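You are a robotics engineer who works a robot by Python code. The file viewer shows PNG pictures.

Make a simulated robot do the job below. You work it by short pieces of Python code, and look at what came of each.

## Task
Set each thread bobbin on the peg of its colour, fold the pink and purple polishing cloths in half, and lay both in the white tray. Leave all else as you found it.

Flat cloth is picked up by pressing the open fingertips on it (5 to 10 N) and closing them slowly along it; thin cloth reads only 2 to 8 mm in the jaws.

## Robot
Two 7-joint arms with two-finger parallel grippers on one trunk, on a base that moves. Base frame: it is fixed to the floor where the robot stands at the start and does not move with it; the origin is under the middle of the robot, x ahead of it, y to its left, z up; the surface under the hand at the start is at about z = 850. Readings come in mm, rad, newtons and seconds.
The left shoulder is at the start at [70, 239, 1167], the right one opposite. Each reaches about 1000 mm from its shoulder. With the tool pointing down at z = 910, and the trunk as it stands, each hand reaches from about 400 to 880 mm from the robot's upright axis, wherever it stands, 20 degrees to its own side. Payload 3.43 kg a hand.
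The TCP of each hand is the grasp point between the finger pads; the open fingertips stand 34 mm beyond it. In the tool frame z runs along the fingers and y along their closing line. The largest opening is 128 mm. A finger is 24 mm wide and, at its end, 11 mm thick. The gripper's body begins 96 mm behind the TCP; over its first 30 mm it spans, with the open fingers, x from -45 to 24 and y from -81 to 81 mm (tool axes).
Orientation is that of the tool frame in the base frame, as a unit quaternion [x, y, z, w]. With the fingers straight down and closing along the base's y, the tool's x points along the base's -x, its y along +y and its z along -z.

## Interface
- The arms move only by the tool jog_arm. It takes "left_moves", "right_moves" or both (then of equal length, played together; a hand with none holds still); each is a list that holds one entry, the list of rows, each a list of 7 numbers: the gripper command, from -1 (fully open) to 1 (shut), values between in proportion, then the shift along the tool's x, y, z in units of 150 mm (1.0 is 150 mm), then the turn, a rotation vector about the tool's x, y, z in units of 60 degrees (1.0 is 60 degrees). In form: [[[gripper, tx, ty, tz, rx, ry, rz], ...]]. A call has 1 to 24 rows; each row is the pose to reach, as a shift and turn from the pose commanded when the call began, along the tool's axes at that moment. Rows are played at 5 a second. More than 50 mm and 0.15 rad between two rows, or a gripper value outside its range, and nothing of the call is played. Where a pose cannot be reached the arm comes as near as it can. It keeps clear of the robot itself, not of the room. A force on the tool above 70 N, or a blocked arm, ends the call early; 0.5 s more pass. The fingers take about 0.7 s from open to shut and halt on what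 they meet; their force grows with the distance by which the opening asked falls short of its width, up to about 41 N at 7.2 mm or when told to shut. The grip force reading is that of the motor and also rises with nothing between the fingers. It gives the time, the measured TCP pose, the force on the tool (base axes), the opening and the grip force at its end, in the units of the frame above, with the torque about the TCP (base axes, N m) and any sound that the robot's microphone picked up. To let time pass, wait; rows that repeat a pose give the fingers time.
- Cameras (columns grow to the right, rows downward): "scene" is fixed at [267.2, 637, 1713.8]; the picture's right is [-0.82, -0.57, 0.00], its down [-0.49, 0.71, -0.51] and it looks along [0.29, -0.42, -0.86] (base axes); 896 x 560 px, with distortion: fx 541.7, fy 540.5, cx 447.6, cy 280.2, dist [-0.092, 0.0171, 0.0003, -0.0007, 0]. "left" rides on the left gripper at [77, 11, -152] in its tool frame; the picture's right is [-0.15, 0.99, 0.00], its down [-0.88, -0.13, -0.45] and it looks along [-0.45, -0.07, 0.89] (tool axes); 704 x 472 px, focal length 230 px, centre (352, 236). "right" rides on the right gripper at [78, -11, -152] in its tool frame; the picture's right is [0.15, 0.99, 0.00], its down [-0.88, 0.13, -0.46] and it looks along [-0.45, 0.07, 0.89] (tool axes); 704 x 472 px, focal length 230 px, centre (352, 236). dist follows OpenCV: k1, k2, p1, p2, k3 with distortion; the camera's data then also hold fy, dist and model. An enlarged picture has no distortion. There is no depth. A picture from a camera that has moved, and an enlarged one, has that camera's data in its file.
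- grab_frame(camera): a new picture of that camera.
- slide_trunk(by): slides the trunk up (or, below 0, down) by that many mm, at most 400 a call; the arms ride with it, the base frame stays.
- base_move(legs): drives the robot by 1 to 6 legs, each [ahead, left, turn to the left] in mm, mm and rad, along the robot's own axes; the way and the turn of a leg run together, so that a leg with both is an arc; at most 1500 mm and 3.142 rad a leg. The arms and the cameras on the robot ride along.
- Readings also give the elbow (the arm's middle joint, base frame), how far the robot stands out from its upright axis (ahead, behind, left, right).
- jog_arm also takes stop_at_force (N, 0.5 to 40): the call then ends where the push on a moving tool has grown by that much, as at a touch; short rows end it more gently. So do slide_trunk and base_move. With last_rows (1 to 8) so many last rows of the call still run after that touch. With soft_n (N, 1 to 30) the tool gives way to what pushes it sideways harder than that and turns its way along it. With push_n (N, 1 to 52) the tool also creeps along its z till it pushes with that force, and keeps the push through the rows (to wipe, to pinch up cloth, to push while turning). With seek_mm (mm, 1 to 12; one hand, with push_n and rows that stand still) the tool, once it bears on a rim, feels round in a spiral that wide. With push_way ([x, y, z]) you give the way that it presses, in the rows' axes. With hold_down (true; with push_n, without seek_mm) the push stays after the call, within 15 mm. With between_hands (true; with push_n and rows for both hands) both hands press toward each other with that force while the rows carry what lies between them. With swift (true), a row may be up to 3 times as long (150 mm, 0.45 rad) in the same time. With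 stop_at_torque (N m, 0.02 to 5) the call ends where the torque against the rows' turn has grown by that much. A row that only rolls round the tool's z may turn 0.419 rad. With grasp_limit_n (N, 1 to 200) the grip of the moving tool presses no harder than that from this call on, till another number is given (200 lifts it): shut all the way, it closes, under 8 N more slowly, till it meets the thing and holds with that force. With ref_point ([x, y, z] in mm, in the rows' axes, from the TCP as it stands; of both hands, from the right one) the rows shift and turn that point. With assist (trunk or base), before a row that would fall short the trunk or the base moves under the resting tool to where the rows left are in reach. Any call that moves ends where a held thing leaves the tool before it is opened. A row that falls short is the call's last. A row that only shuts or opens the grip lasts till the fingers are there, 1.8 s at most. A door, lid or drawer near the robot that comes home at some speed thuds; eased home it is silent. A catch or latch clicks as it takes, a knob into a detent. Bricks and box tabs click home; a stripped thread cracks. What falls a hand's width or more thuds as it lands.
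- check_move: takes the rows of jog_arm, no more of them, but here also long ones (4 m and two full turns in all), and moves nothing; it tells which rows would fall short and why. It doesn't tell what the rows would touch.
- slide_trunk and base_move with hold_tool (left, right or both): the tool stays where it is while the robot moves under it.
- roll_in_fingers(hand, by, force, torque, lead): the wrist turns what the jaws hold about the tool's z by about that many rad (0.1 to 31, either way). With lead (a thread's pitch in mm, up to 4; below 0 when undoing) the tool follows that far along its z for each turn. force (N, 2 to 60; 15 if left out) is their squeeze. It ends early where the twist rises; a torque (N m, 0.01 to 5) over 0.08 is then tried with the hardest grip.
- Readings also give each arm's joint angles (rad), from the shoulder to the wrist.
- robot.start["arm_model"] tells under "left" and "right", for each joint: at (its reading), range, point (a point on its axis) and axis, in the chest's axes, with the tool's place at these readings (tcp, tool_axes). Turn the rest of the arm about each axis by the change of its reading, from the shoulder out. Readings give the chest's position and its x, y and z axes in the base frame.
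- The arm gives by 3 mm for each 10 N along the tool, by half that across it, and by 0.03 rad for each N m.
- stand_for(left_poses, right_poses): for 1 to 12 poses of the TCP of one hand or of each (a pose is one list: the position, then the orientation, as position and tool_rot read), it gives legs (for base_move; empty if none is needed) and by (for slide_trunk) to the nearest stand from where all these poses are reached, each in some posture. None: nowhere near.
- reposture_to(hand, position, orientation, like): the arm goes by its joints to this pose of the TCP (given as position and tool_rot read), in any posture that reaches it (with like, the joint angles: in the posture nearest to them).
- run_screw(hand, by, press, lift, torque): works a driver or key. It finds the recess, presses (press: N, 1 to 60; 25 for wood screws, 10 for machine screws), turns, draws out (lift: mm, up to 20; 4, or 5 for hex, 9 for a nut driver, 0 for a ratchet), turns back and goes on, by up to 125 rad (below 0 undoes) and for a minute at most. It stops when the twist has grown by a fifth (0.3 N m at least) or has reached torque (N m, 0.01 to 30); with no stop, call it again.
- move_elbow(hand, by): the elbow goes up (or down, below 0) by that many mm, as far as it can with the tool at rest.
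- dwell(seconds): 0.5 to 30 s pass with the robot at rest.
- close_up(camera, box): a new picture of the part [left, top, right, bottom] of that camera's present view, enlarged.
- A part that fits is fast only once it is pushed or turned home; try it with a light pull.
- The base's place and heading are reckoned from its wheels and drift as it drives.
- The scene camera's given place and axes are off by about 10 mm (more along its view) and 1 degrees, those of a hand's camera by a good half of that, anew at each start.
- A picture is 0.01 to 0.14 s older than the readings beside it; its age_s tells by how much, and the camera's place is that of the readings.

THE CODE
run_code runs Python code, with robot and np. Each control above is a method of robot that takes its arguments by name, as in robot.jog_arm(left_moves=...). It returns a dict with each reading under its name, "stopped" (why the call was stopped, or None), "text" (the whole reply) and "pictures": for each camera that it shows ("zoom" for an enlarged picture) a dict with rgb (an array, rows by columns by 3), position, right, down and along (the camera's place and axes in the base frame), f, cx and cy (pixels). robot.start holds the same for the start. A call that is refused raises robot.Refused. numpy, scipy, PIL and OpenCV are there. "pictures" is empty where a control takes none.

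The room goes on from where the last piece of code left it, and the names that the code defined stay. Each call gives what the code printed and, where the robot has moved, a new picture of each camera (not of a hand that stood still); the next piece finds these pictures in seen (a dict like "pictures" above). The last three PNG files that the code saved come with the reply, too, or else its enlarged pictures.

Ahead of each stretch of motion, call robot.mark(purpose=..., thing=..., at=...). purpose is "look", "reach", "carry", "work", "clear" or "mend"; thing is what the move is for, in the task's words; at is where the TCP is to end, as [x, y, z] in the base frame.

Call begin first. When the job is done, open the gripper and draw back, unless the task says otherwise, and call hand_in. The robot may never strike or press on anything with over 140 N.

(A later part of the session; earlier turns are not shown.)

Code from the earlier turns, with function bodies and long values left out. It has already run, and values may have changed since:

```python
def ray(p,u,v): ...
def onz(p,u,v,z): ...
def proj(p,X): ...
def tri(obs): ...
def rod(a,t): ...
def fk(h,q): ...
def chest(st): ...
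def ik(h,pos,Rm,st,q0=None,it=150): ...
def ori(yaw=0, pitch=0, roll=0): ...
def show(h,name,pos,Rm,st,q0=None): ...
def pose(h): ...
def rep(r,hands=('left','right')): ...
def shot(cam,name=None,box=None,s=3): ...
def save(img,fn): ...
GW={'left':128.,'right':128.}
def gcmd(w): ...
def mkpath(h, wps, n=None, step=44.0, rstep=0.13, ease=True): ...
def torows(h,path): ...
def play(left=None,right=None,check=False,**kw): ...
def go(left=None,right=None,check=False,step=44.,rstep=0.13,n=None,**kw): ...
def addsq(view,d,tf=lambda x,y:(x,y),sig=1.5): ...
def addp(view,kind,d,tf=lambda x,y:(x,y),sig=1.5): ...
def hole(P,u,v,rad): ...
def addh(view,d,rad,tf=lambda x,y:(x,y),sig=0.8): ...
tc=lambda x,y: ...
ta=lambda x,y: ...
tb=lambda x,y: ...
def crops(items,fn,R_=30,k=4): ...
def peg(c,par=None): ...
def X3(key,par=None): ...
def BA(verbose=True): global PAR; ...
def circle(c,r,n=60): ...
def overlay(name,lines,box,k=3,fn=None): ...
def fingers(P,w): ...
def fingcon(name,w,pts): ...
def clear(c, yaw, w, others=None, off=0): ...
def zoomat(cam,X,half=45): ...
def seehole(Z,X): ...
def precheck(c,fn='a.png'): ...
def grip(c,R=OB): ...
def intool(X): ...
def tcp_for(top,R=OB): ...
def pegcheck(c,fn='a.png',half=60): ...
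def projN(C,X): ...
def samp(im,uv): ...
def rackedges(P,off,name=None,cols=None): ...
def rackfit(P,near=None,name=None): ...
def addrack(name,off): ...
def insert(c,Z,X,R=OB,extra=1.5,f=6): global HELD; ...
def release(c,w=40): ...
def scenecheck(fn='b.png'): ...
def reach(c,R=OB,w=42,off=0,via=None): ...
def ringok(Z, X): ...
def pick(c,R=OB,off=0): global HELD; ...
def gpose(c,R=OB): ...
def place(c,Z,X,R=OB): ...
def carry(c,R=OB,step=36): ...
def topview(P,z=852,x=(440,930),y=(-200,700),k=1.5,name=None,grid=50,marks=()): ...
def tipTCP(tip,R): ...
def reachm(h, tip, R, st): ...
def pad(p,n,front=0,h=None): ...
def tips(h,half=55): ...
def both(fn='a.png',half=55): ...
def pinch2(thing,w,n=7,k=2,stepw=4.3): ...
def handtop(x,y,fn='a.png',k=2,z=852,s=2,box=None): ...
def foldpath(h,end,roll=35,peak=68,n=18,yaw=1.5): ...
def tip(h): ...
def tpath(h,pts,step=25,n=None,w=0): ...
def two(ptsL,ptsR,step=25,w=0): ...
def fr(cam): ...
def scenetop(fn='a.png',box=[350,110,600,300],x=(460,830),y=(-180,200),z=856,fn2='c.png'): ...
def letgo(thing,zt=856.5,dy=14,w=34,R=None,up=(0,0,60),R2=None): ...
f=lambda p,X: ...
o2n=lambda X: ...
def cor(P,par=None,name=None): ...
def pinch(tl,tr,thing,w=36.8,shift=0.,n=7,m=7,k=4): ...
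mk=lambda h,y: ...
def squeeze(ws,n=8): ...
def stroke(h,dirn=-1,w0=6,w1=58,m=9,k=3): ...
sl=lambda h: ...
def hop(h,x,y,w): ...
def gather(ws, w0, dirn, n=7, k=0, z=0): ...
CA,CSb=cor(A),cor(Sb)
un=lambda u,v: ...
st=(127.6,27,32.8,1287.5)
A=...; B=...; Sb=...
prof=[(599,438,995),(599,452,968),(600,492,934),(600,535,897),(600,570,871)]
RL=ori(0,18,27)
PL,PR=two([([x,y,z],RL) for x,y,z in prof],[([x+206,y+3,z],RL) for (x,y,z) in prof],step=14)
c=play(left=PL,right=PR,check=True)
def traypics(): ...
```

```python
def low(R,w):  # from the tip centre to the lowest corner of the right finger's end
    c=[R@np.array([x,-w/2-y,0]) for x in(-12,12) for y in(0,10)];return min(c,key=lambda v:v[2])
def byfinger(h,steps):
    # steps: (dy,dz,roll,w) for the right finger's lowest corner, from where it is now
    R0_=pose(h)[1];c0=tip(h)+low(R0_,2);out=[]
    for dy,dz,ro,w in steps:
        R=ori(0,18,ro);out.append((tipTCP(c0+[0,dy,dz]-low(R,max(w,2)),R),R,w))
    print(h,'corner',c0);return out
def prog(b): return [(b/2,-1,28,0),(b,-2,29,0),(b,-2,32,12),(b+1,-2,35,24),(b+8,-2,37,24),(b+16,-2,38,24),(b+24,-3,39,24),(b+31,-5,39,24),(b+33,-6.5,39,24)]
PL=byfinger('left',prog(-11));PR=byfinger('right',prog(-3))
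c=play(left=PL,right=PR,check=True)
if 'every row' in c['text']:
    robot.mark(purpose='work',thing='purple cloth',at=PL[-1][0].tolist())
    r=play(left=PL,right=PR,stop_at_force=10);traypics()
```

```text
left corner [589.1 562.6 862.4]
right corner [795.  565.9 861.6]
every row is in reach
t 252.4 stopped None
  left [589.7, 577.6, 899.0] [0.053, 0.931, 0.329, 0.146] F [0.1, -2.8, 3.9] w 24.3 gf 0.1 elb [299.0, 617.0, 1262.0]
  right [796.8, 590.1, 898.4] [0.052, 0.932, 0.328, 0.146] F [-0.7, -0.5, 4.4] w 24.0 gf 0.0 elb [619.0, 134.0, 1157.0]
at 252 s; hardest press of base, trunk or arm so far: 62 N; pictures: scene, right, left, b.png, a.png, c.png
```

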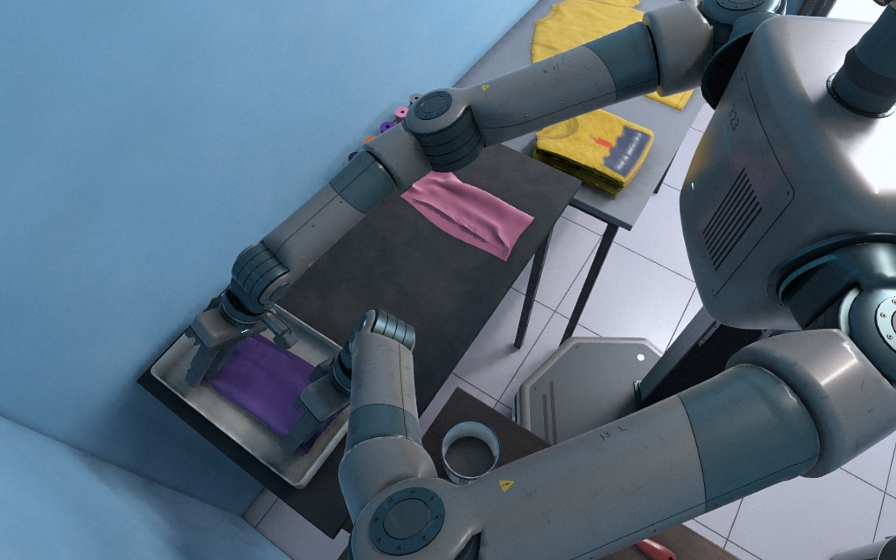

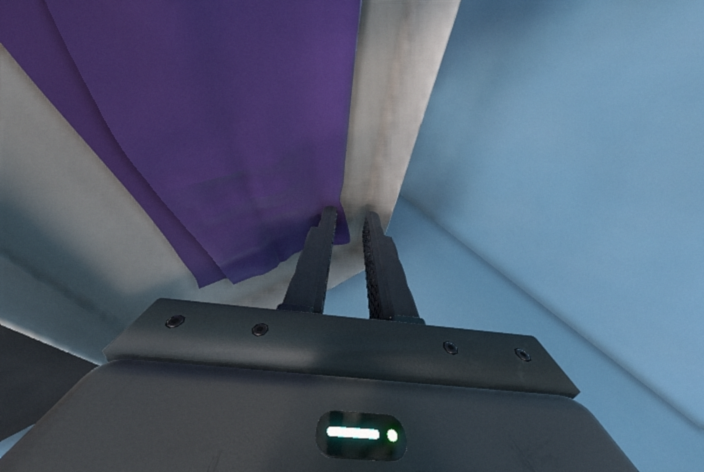

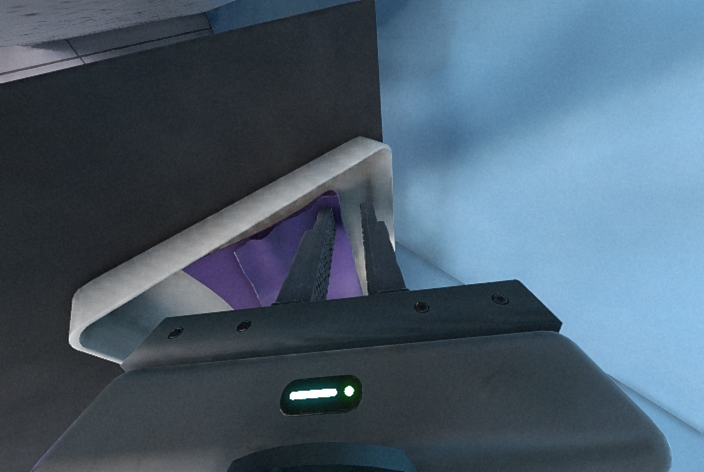

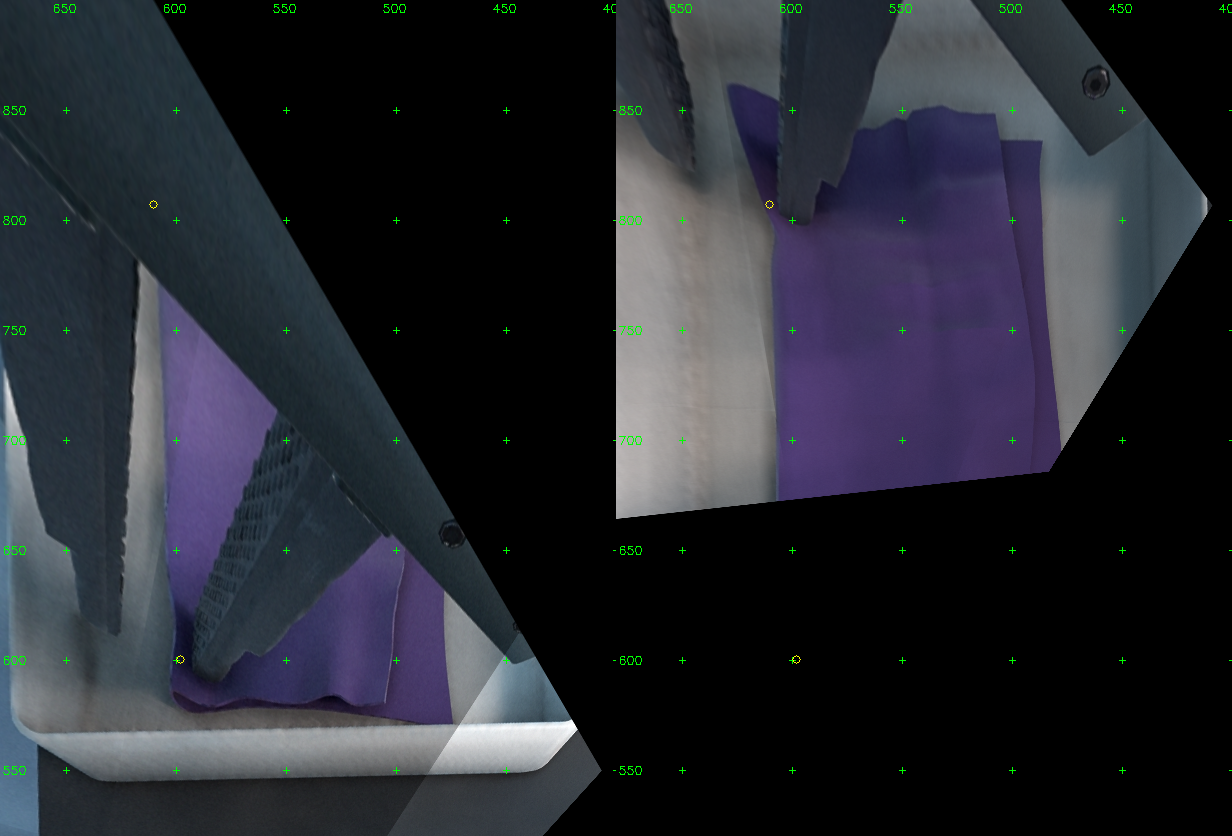

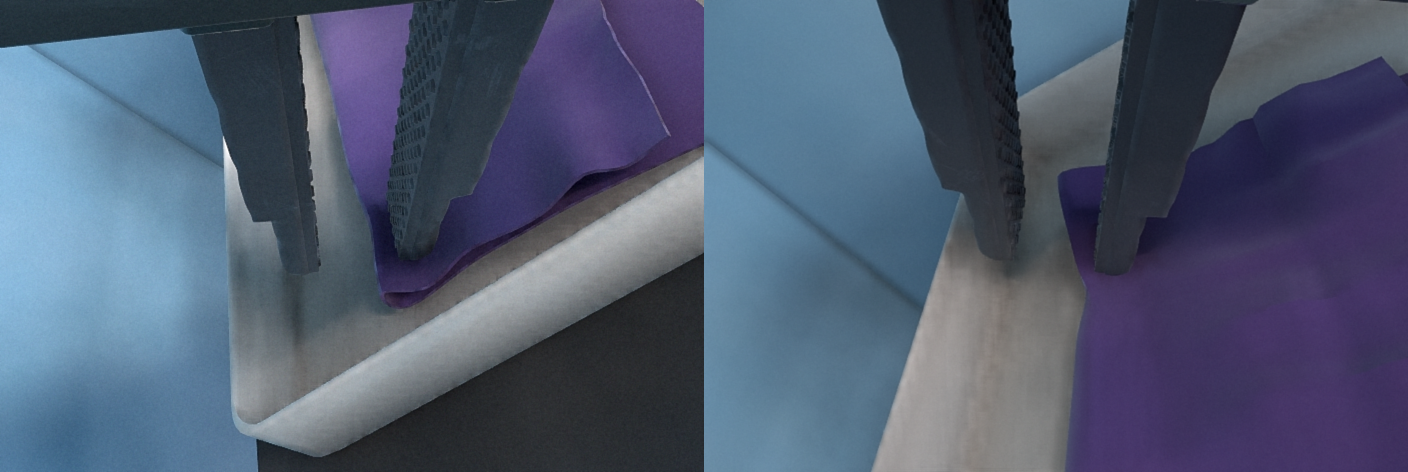

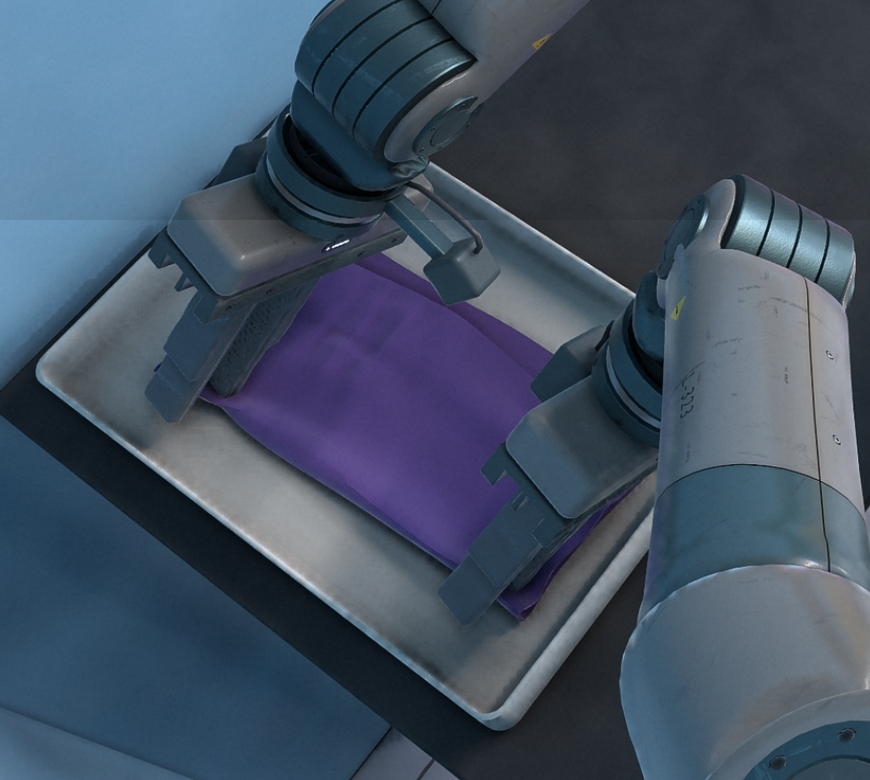

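```python
robot.mark(purpose='work',thing='purple cloth',at=(pose('left')[0]+[0,-22,0]).tolist())
sl=lambda h,D,dx:[(pose(h)[0]+[dx*u,-D*u,0.3],pose(h)[1],24) for u in np.linspace(0,1,7)[1:]]
r=play(left=sl('left',22,-3),right=sl('right',16,-3));traypics()
```

```text
t 254.1 stopped None
  left [586.7, 557.6, 899.0] [0.052, 0.931, 0.33, 0.146] F [0.2, -1.3, 3.8] w 24.0 gf 0.0 elb [306.0, 612.0, 1258.0]
  right [793.5, 574.4, 898.4] [0.053, 0.931, 0.329, 0.146] F [-1.2, 0.4, 2.5] w 24.0 gf 0.0 elb [637.0, 111.0, 1155.0]
at 254 s; hardest press of base, trunk or arm so far: 62 N; pictures: scene, right, left, b.png, a.png, c.png
```

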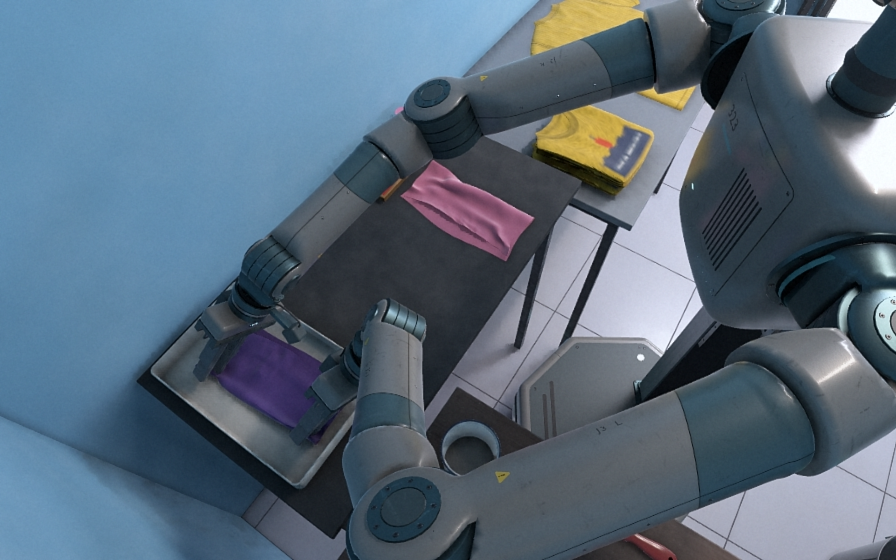

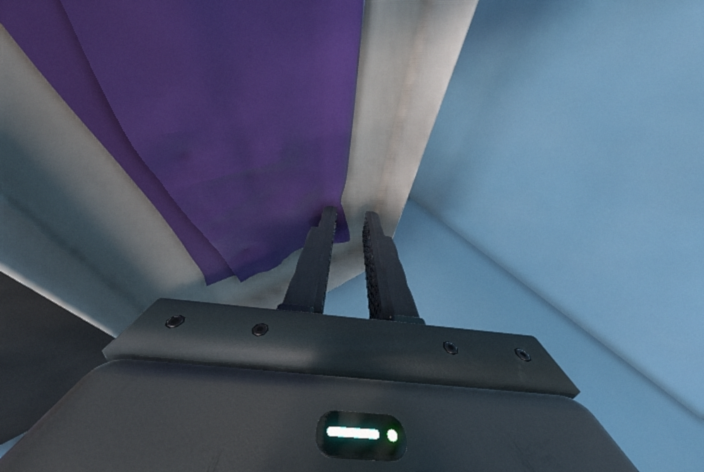

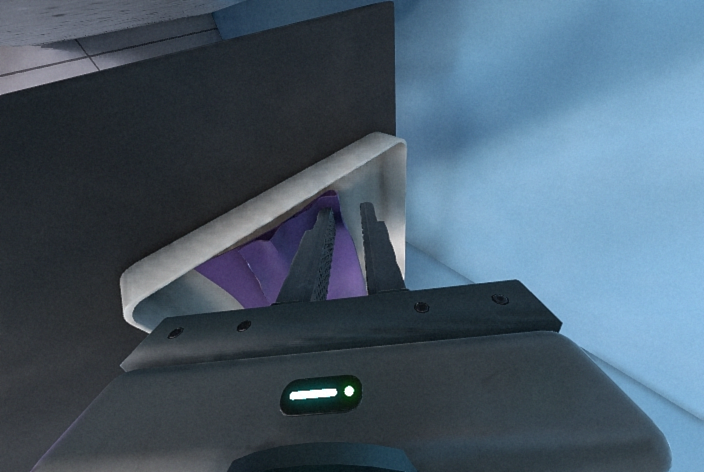

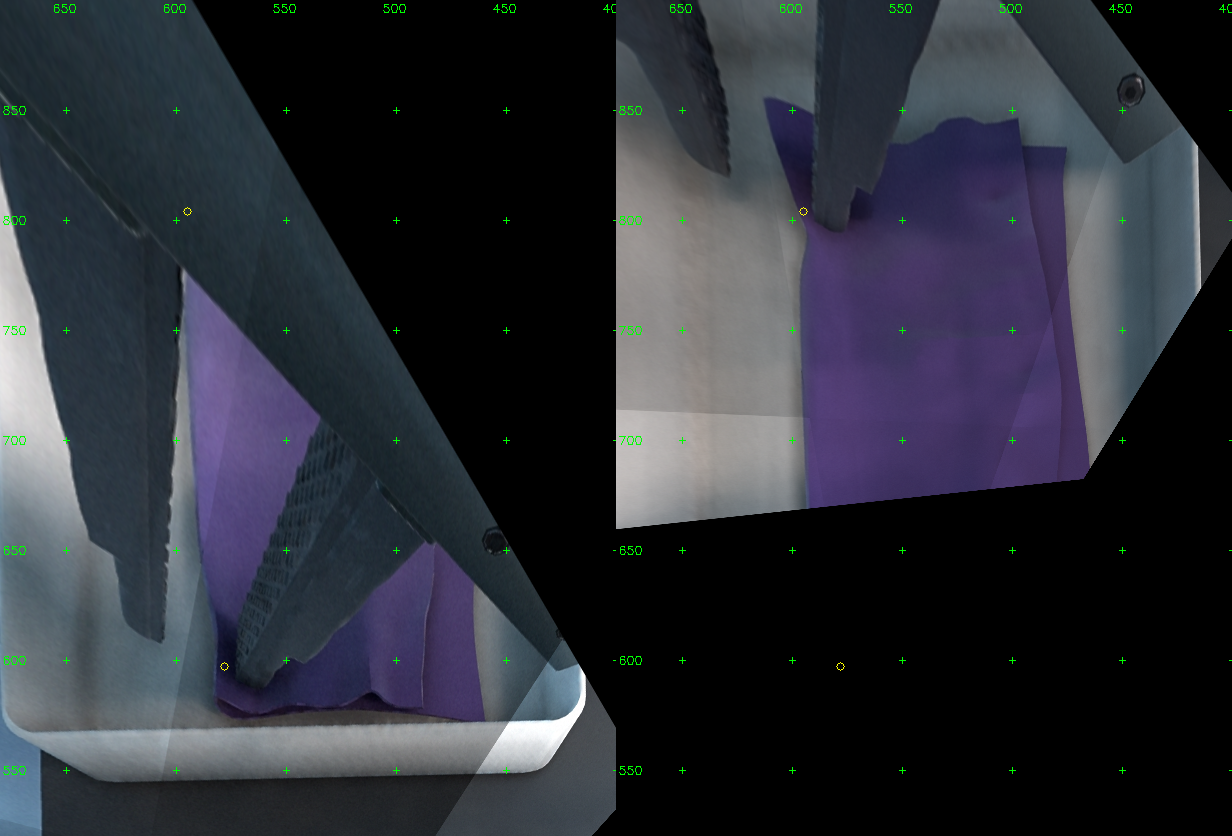

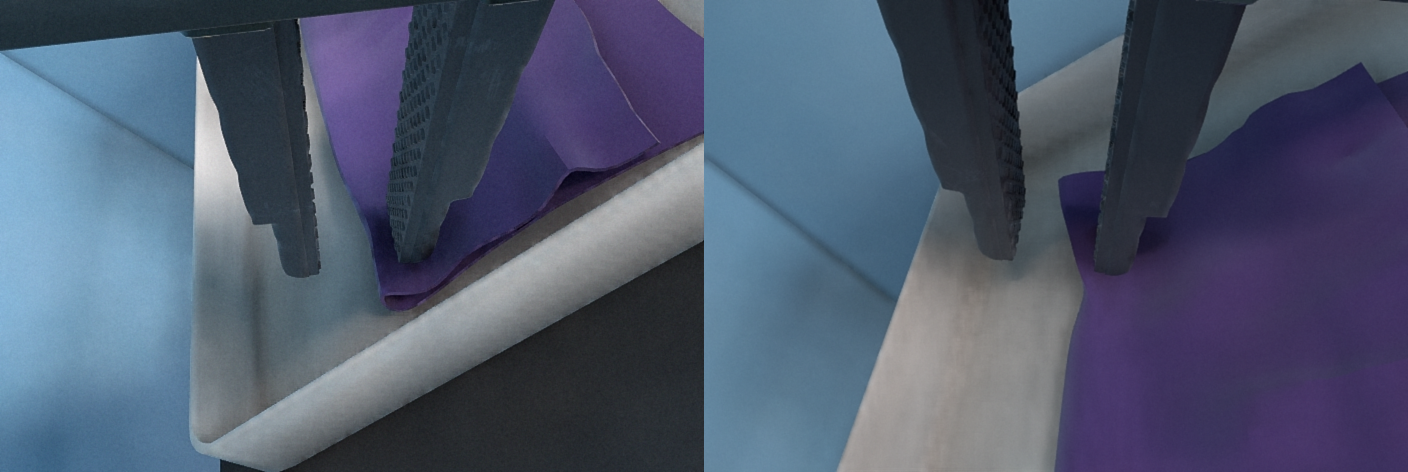

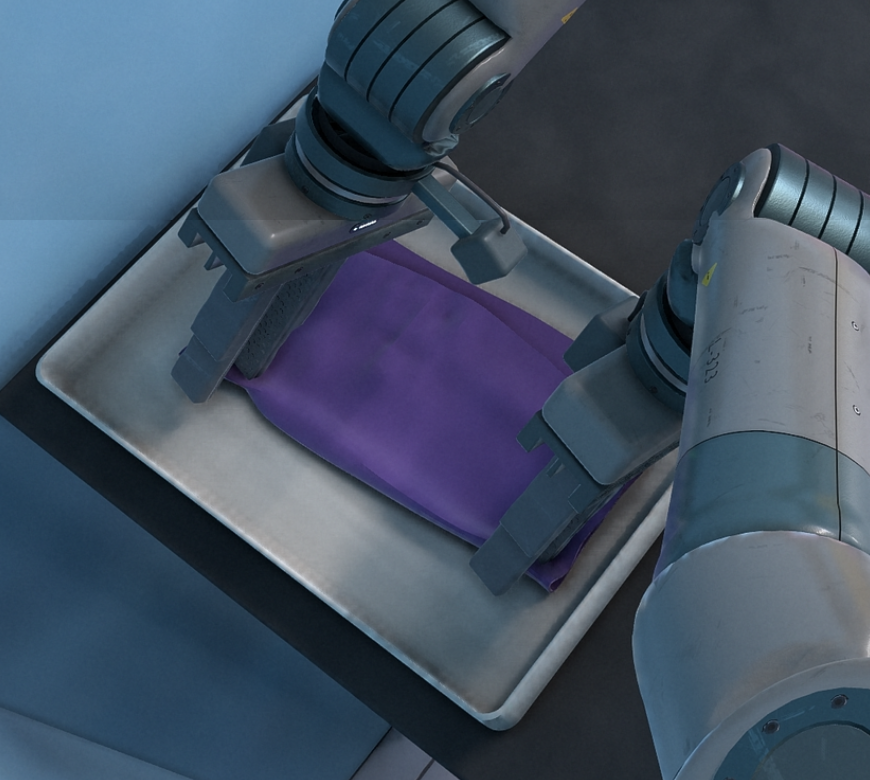

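```python
RU=ori(0,14,30)
robot.mark(purpose='clear',thing='purple cloth',at=(pose('left')[0]+[-5,-25,70]).tolist())
r=go(left=[(pose('left')[0]+[0,0,22],None,None),(pose('left')[0]+[-5,-25,70],RU,43)],right=[(pose('right')[0]+[0,0,22],None,None),(pose('right')[0]+[-5,-30,70],RU,43)],step=28)
RV=ori(-2,0,0)
pl=np.array([543,12,905.]);pr=np.array([746,0,905.])
wl=[([565,300,975],ori(0,6,12),43),([546,70,955],RV,43),(pl,RV,43)];wr=[([770,300,975],ori(0,6,12),43),([749,58,955],RV,43),(pr,RV,43)]
c=go(left=wl,right=wr,check=True)
if 'every row' in c['text']:
    robot.mark(purpose='reach',thing='pink cloth',at=pl.tolist())
    r=go(left=wl,right=wr,step=42)
    handtop((460,830),(-100,160),fn='b.png',z=854,k=2.5)
    Sn=shot('scene',box=[130,250,420,510],s=4);save(topview(Sn,z=858,x=(520,900),y=(400,680),k=2.5),'a.png')
```

```text
t 256.1 stopped None
  left [582.1, 530.7, 968.7] [0.032, 0.959, 0.256, 0.118] F [0.0, -1.3, 1.0] w 43.2 gf 0.0 elb [293.0, 622.0, 1308.0]
  right [787.8, 543.9, 967.3] [0.031, 0.959, 0.255, 0.119] F [-1.2, 0.6, -0.5] w 42.9 gf 0.1 elb [667.0, 95.0, 1207.0]
every row is in reach
t 260.2 stopped None
  left [541.7, 11.4, 904.5] [0.02, 1.0, 0.002, 0.001] F [-0.1, 0.1, 0.6] w 43.2 gf 0.0 elb [469.0, 337.0, 1200.0]
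  right [746.2, -1.9, 904.1] [0.018, 1.0, 0.001, 0.0] F [1.4, 0.6, 0.1] w 42.9 gf 0.1 elb [698.0, -326.0, 1231.0]
at 260 s; hardest press of base, trunk or arm so far: 62 N; pictures: scene, right, left, b.png, a.png
```

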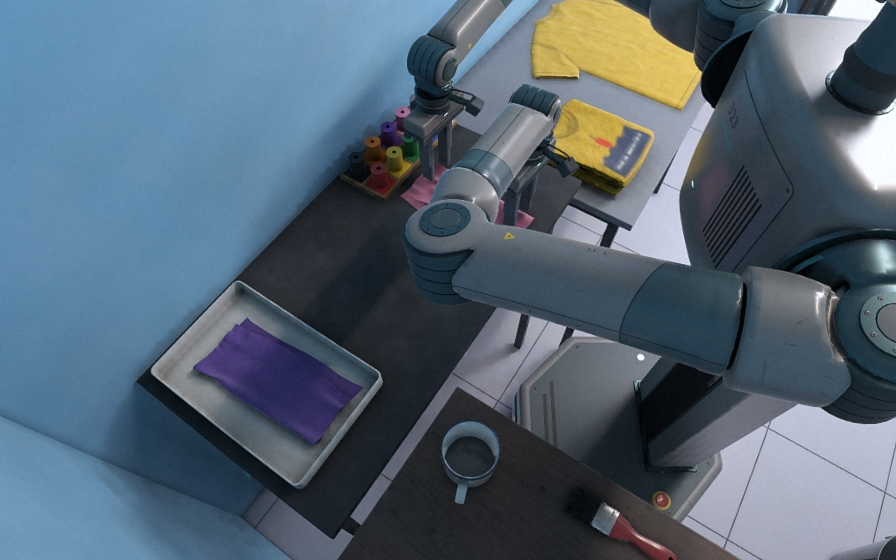

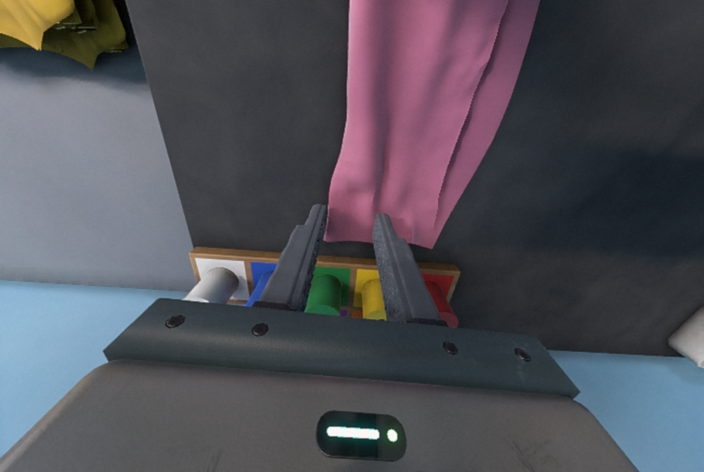

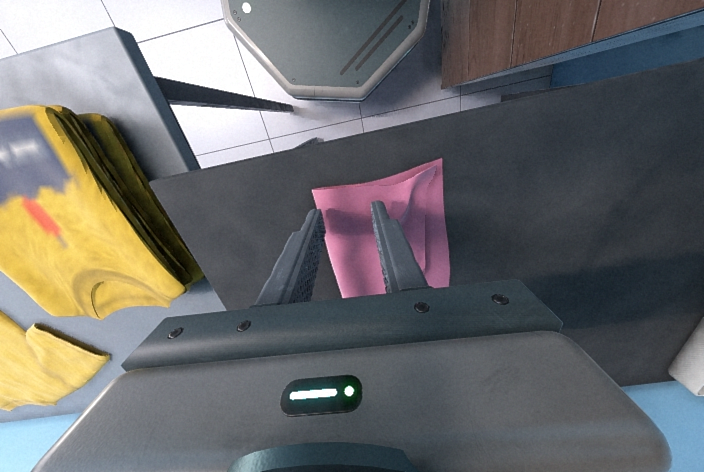

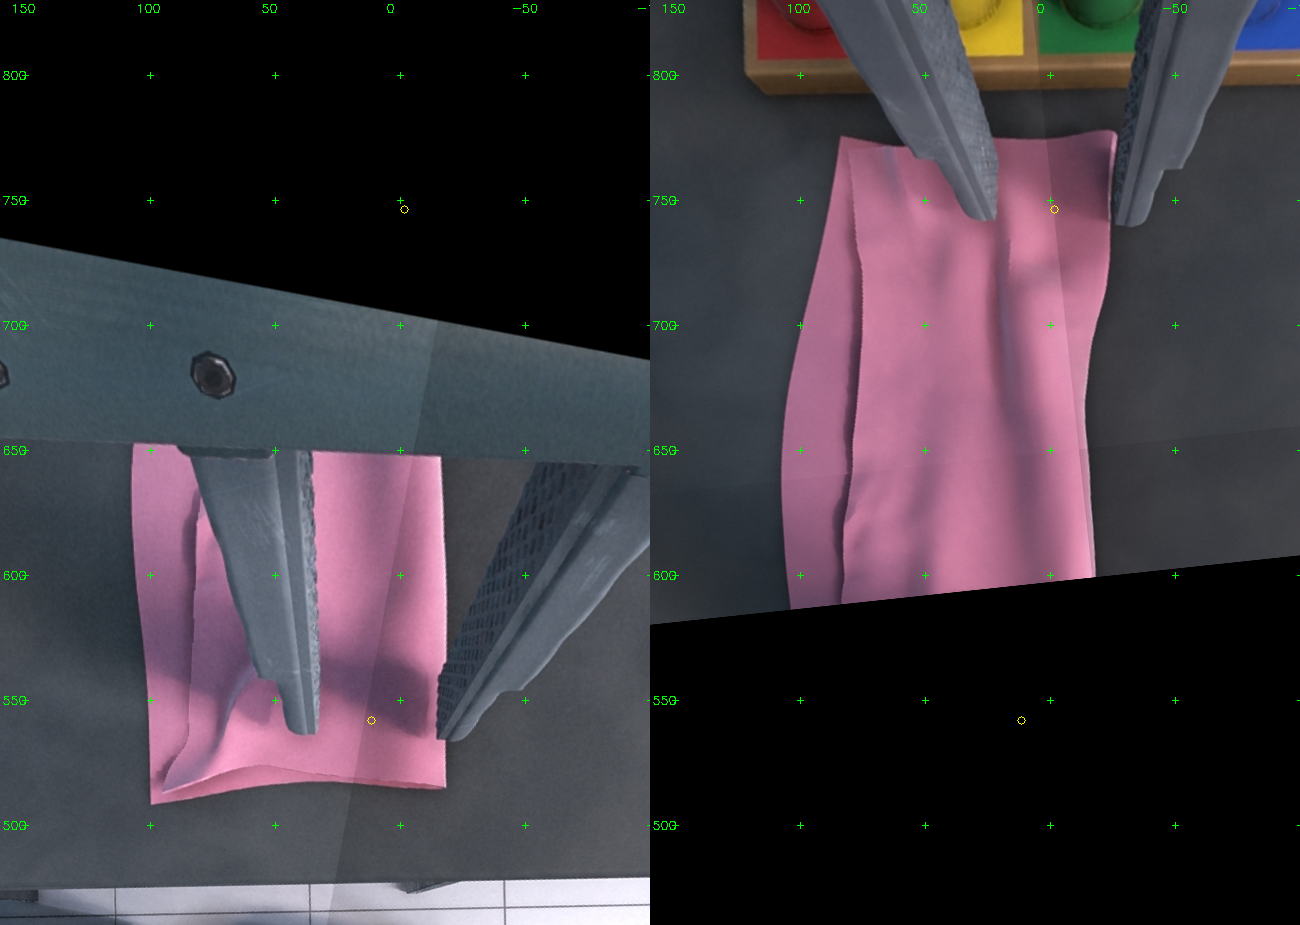

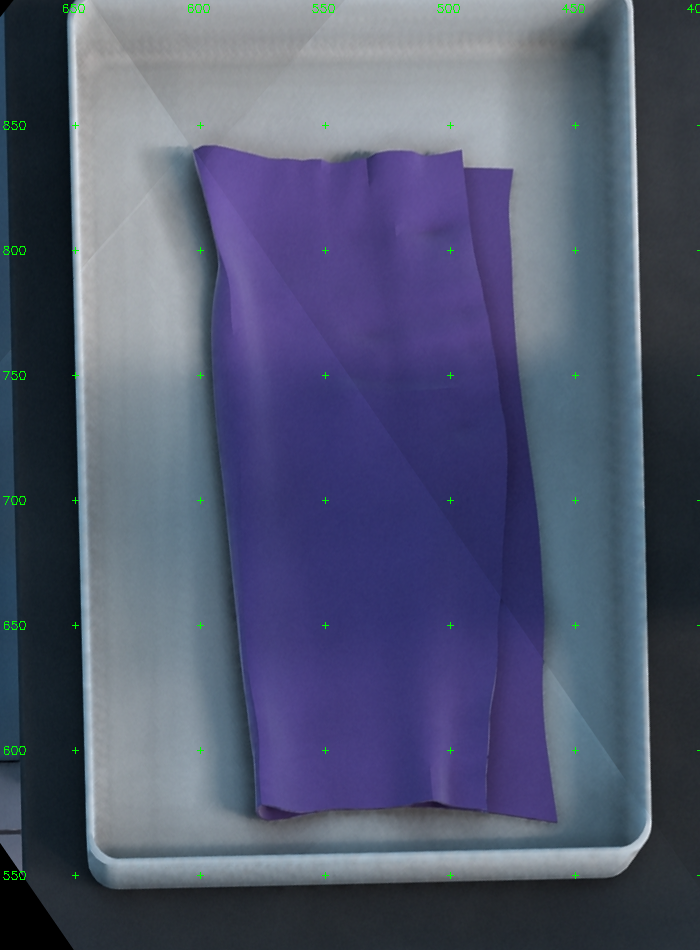

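```python
print(pose('left'),pose('right'),GW)
```

```text
(array([541.7,  11.4, 904.5]), array([[-1.,  0.,  0.],
       [ 0.,  1.,  0.],
       [-0.,  0., -1.]])) (array([746.2,  -1.9, 904.1]), array([[-1.,  0.,  0.],
       [ 0.,  1.,  0.],
       [ 0.,  0., -1.]])) {'left': np.float64(43.0), 'right': np.float64(43.0)}
at 260 s; hardest press of base, trunk or arm so far: 62 N; pictures: none, as the robot has not moved
```

```python
handtop((480,830),(-70,150),fn='b.png',z=853,k=2.6);both('a.png',85)
save(shot('scene',s=2)['rgb'],'c.png')
```

```text
at 260 s; hardest press of base, trunk or arm so far: 62 N; pictures: b.png, a.png, c.png
```

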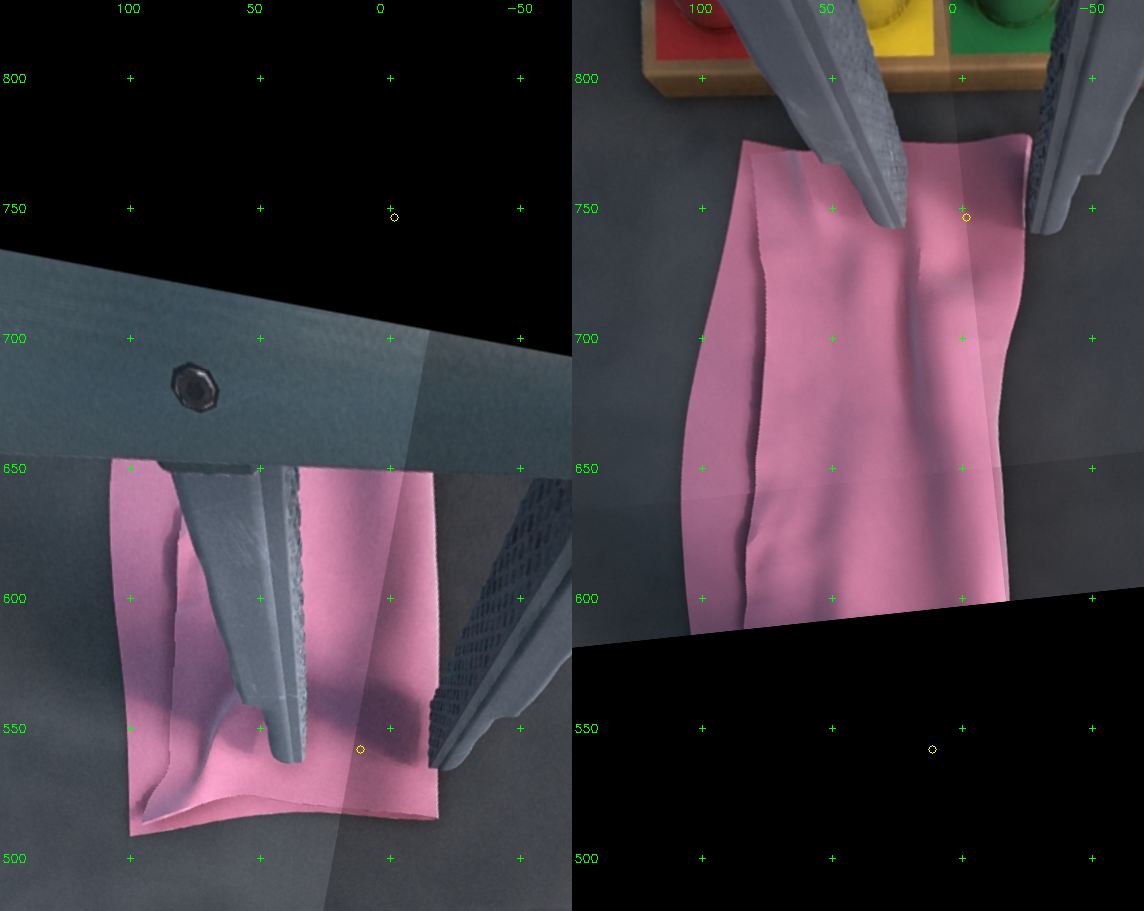

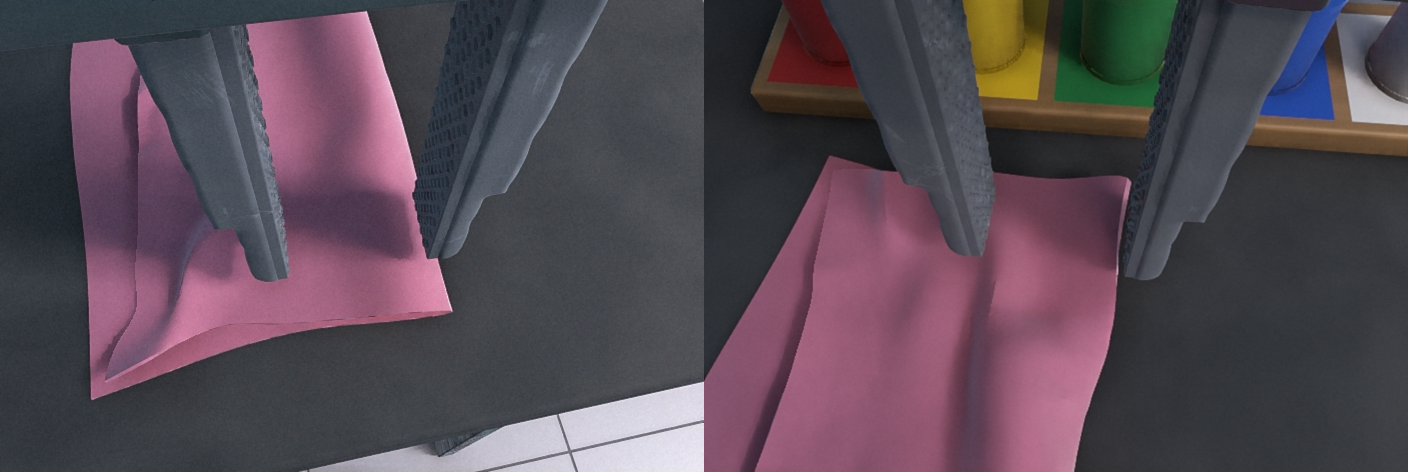

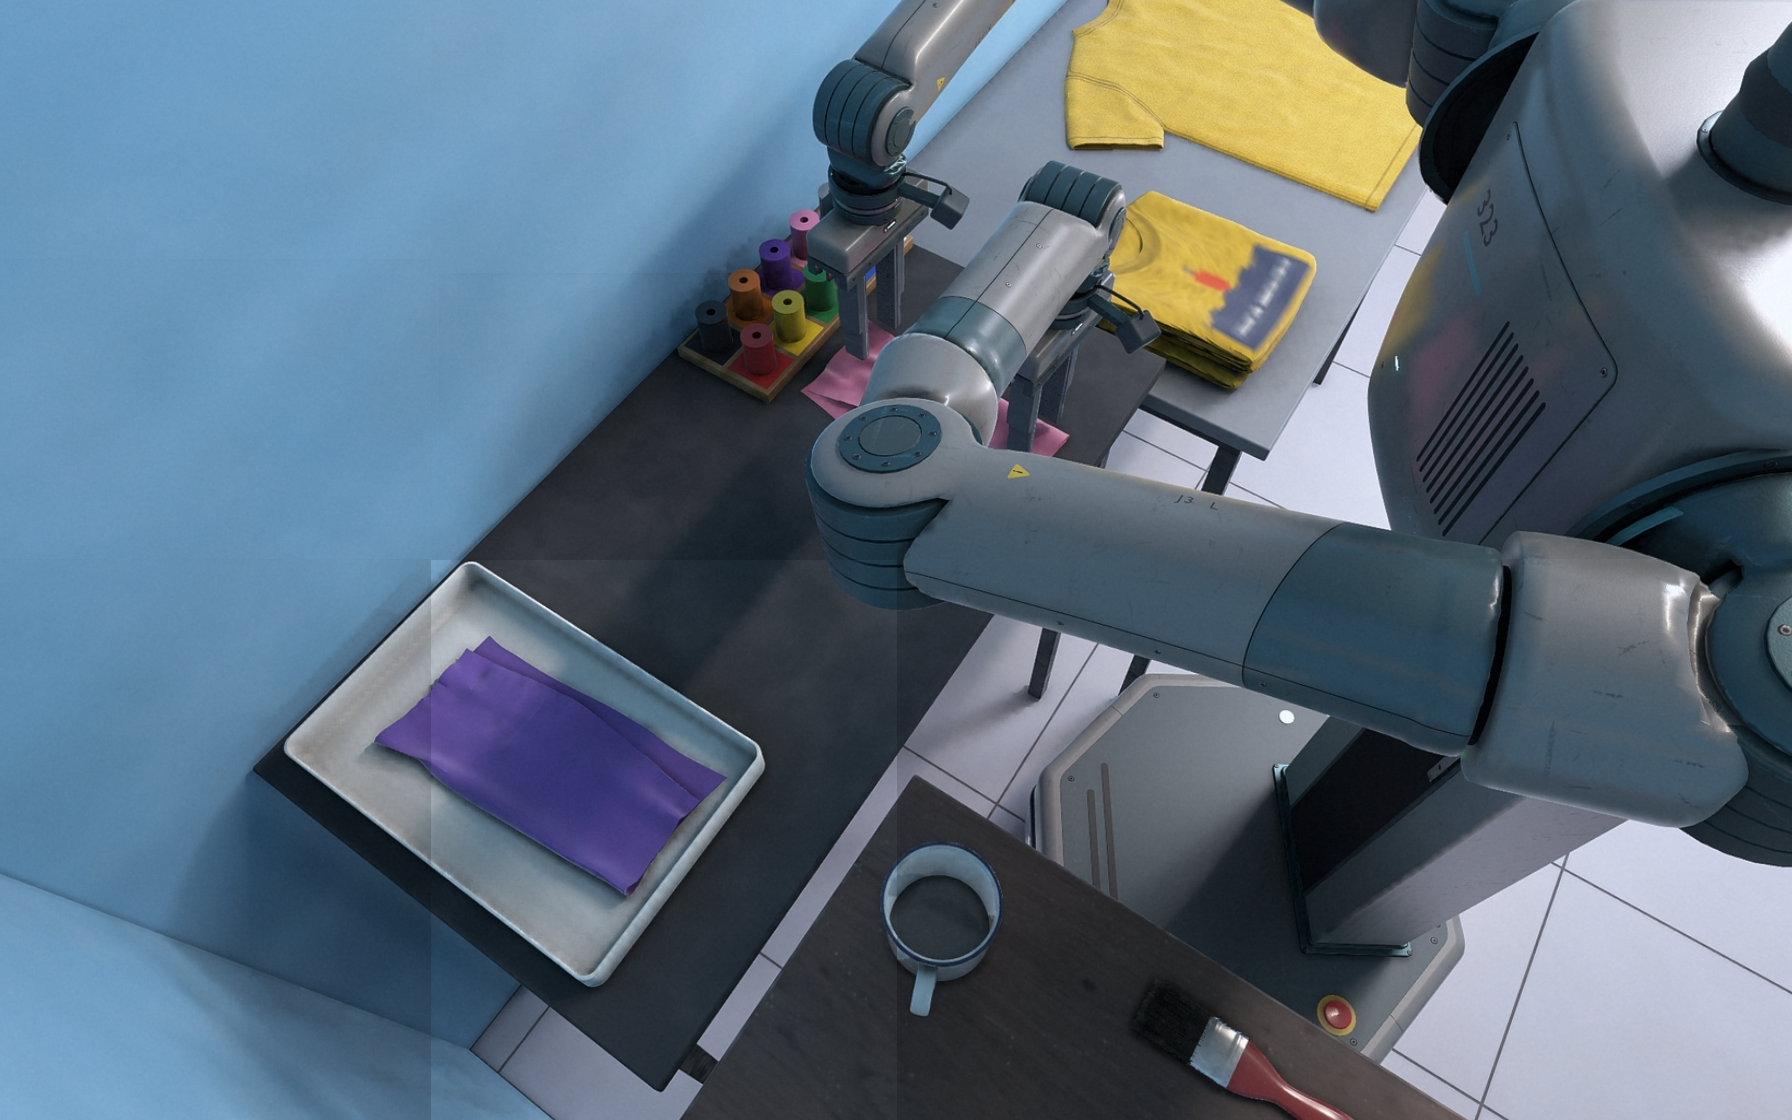

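```python
robot.mark(purpose='reach',thing='pink polishing cloth',at=[541.7,11.4,886])
r=play(left=[(np.array([541.7,11.0,897.]),RV,43),(np.array([541.7,11.0,890.]),RV,43)],right=[(np.array([746.2,3.5,897.]),RV,43),(np.array([746.2,4.0,890.]),RV,43)])
r=gather([39.5,36,32.5,29],43,+1,k=4,z=-4)
both('a.png',70)
```

```text
t 261.2 stopped None
  left [541.7, 11.7, 889.6] [0.016, 1.0, 0.0, -0.003] F [-0.4, -0.1, 0.4] w 43.2 gf 0.1 elb [467.0, 337.0, 1189.0]
  right [748.4, 5.3, 895.6] [0.017, 1.0, 0.0, 0.004] F [3.6, 0.1, 13.2] w 42.9 gf 0.1 elb [701.0, -317.0, 1225.0]
t 263.4 stopped None
  left [541.7, 15.5, 886.5] [0.017, 1.0, -0.003, -0.003] F [-0.3, -4.2, 7.1] w 28.5 gf 0.1 elb [466.0, 342.0, 1187.0]
  right [746.2, 10.4, 892.0] [0.017, 1.0, 0.0, 0.0] F [1.2, -1.0, 0.4] w 27.9 gf 0.1 elb [703.0, -312.0, 1221.9]
at 263 s; hardest press of base, trunk or arm so far: 62 N; pictures: scene, right, left, a.png
```

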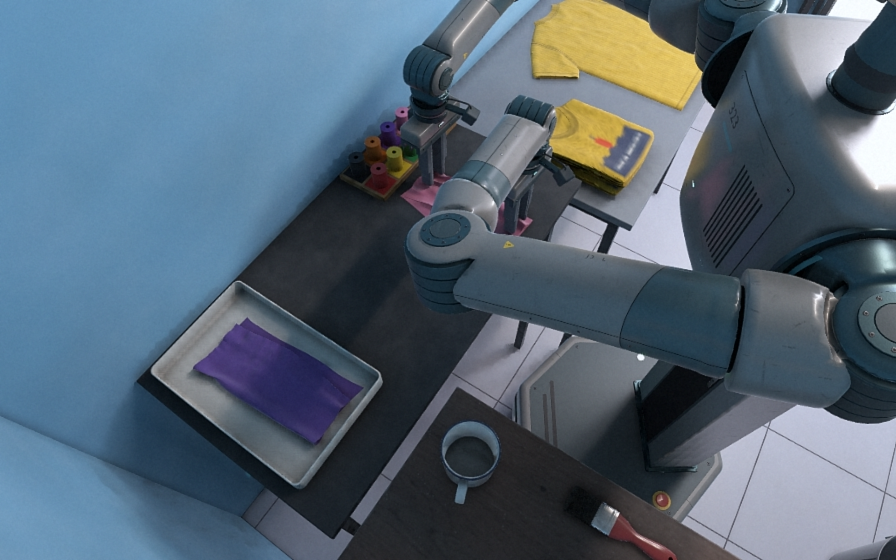

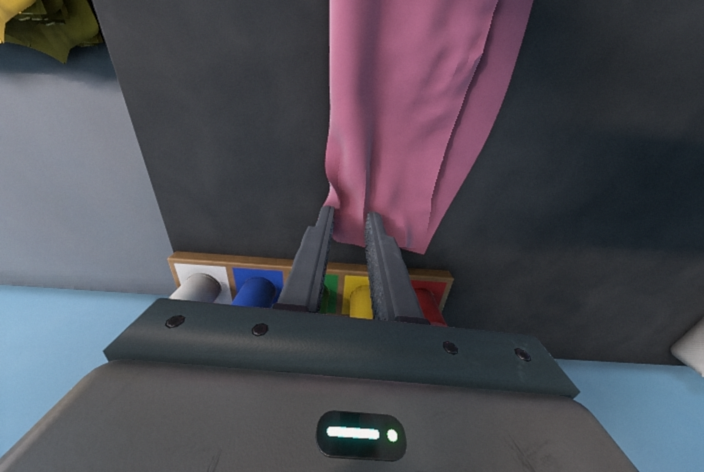

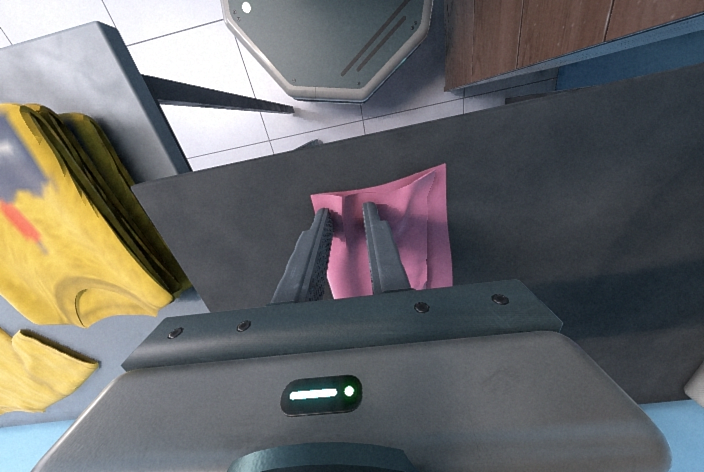

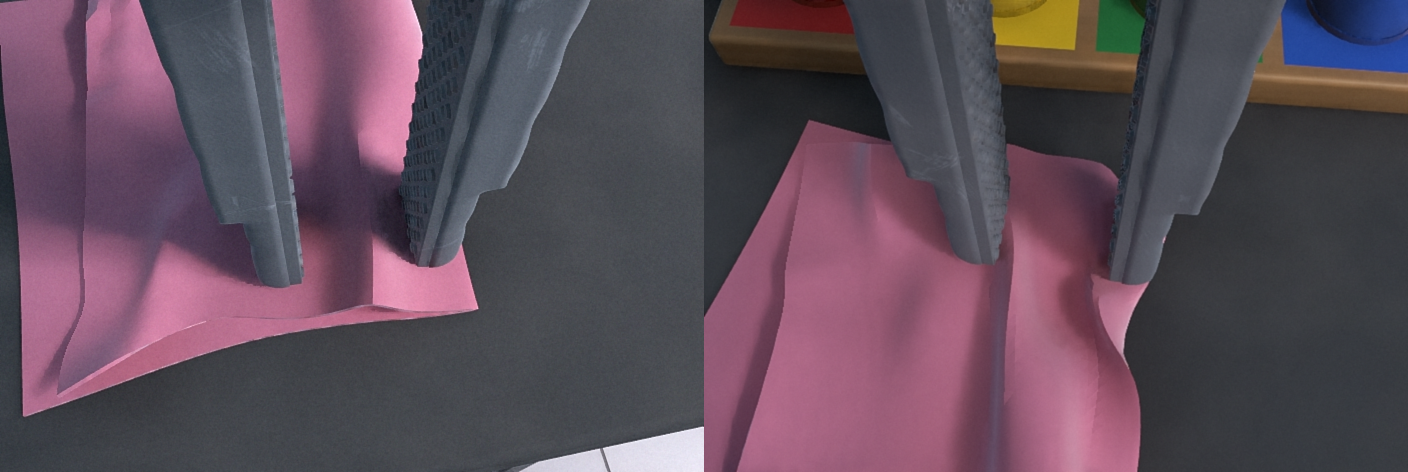

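```python
robot.mark(purpose='reach',thing='pink polishing cloth',at=[541.7,25,886])
def mk(h,z,k,ws,w0,dirn):
    p,R=pose(h);return [(p+[0,0,z*min(1,(i+1)/2)],R,w0) for i in range(k)]+[(p+[0,dirn*(w0-w)/2,z],R,w) for w in ws]
r=play(left=mk('left',0,5,[25.5,22],29,1),right=mk('right',-5,5,[25.5,22],29,1),push_n=7)
both('a.png',70)
```

```text
t 265.2 stopped None
  left [541.6, 18.9, 886.7] [0.017, 1.0, -0.005, -0.002] F [0.4, -3.9, 7.2] w 21.3 gf 1.5 elb [465.0, 346.0, 1186.0]
  right [746.2, 12.5, 886.5] [0.017, 1.0, -0.002, 0.003] F [0.5, -3.6, 7.0] w 21.6 gf 1.3 elb [704.0, -308.0, 1219.0]
at 265 s; hardest press of base, trunk or arm so far: 62 N; pictures: scene, right, left, a.png
```

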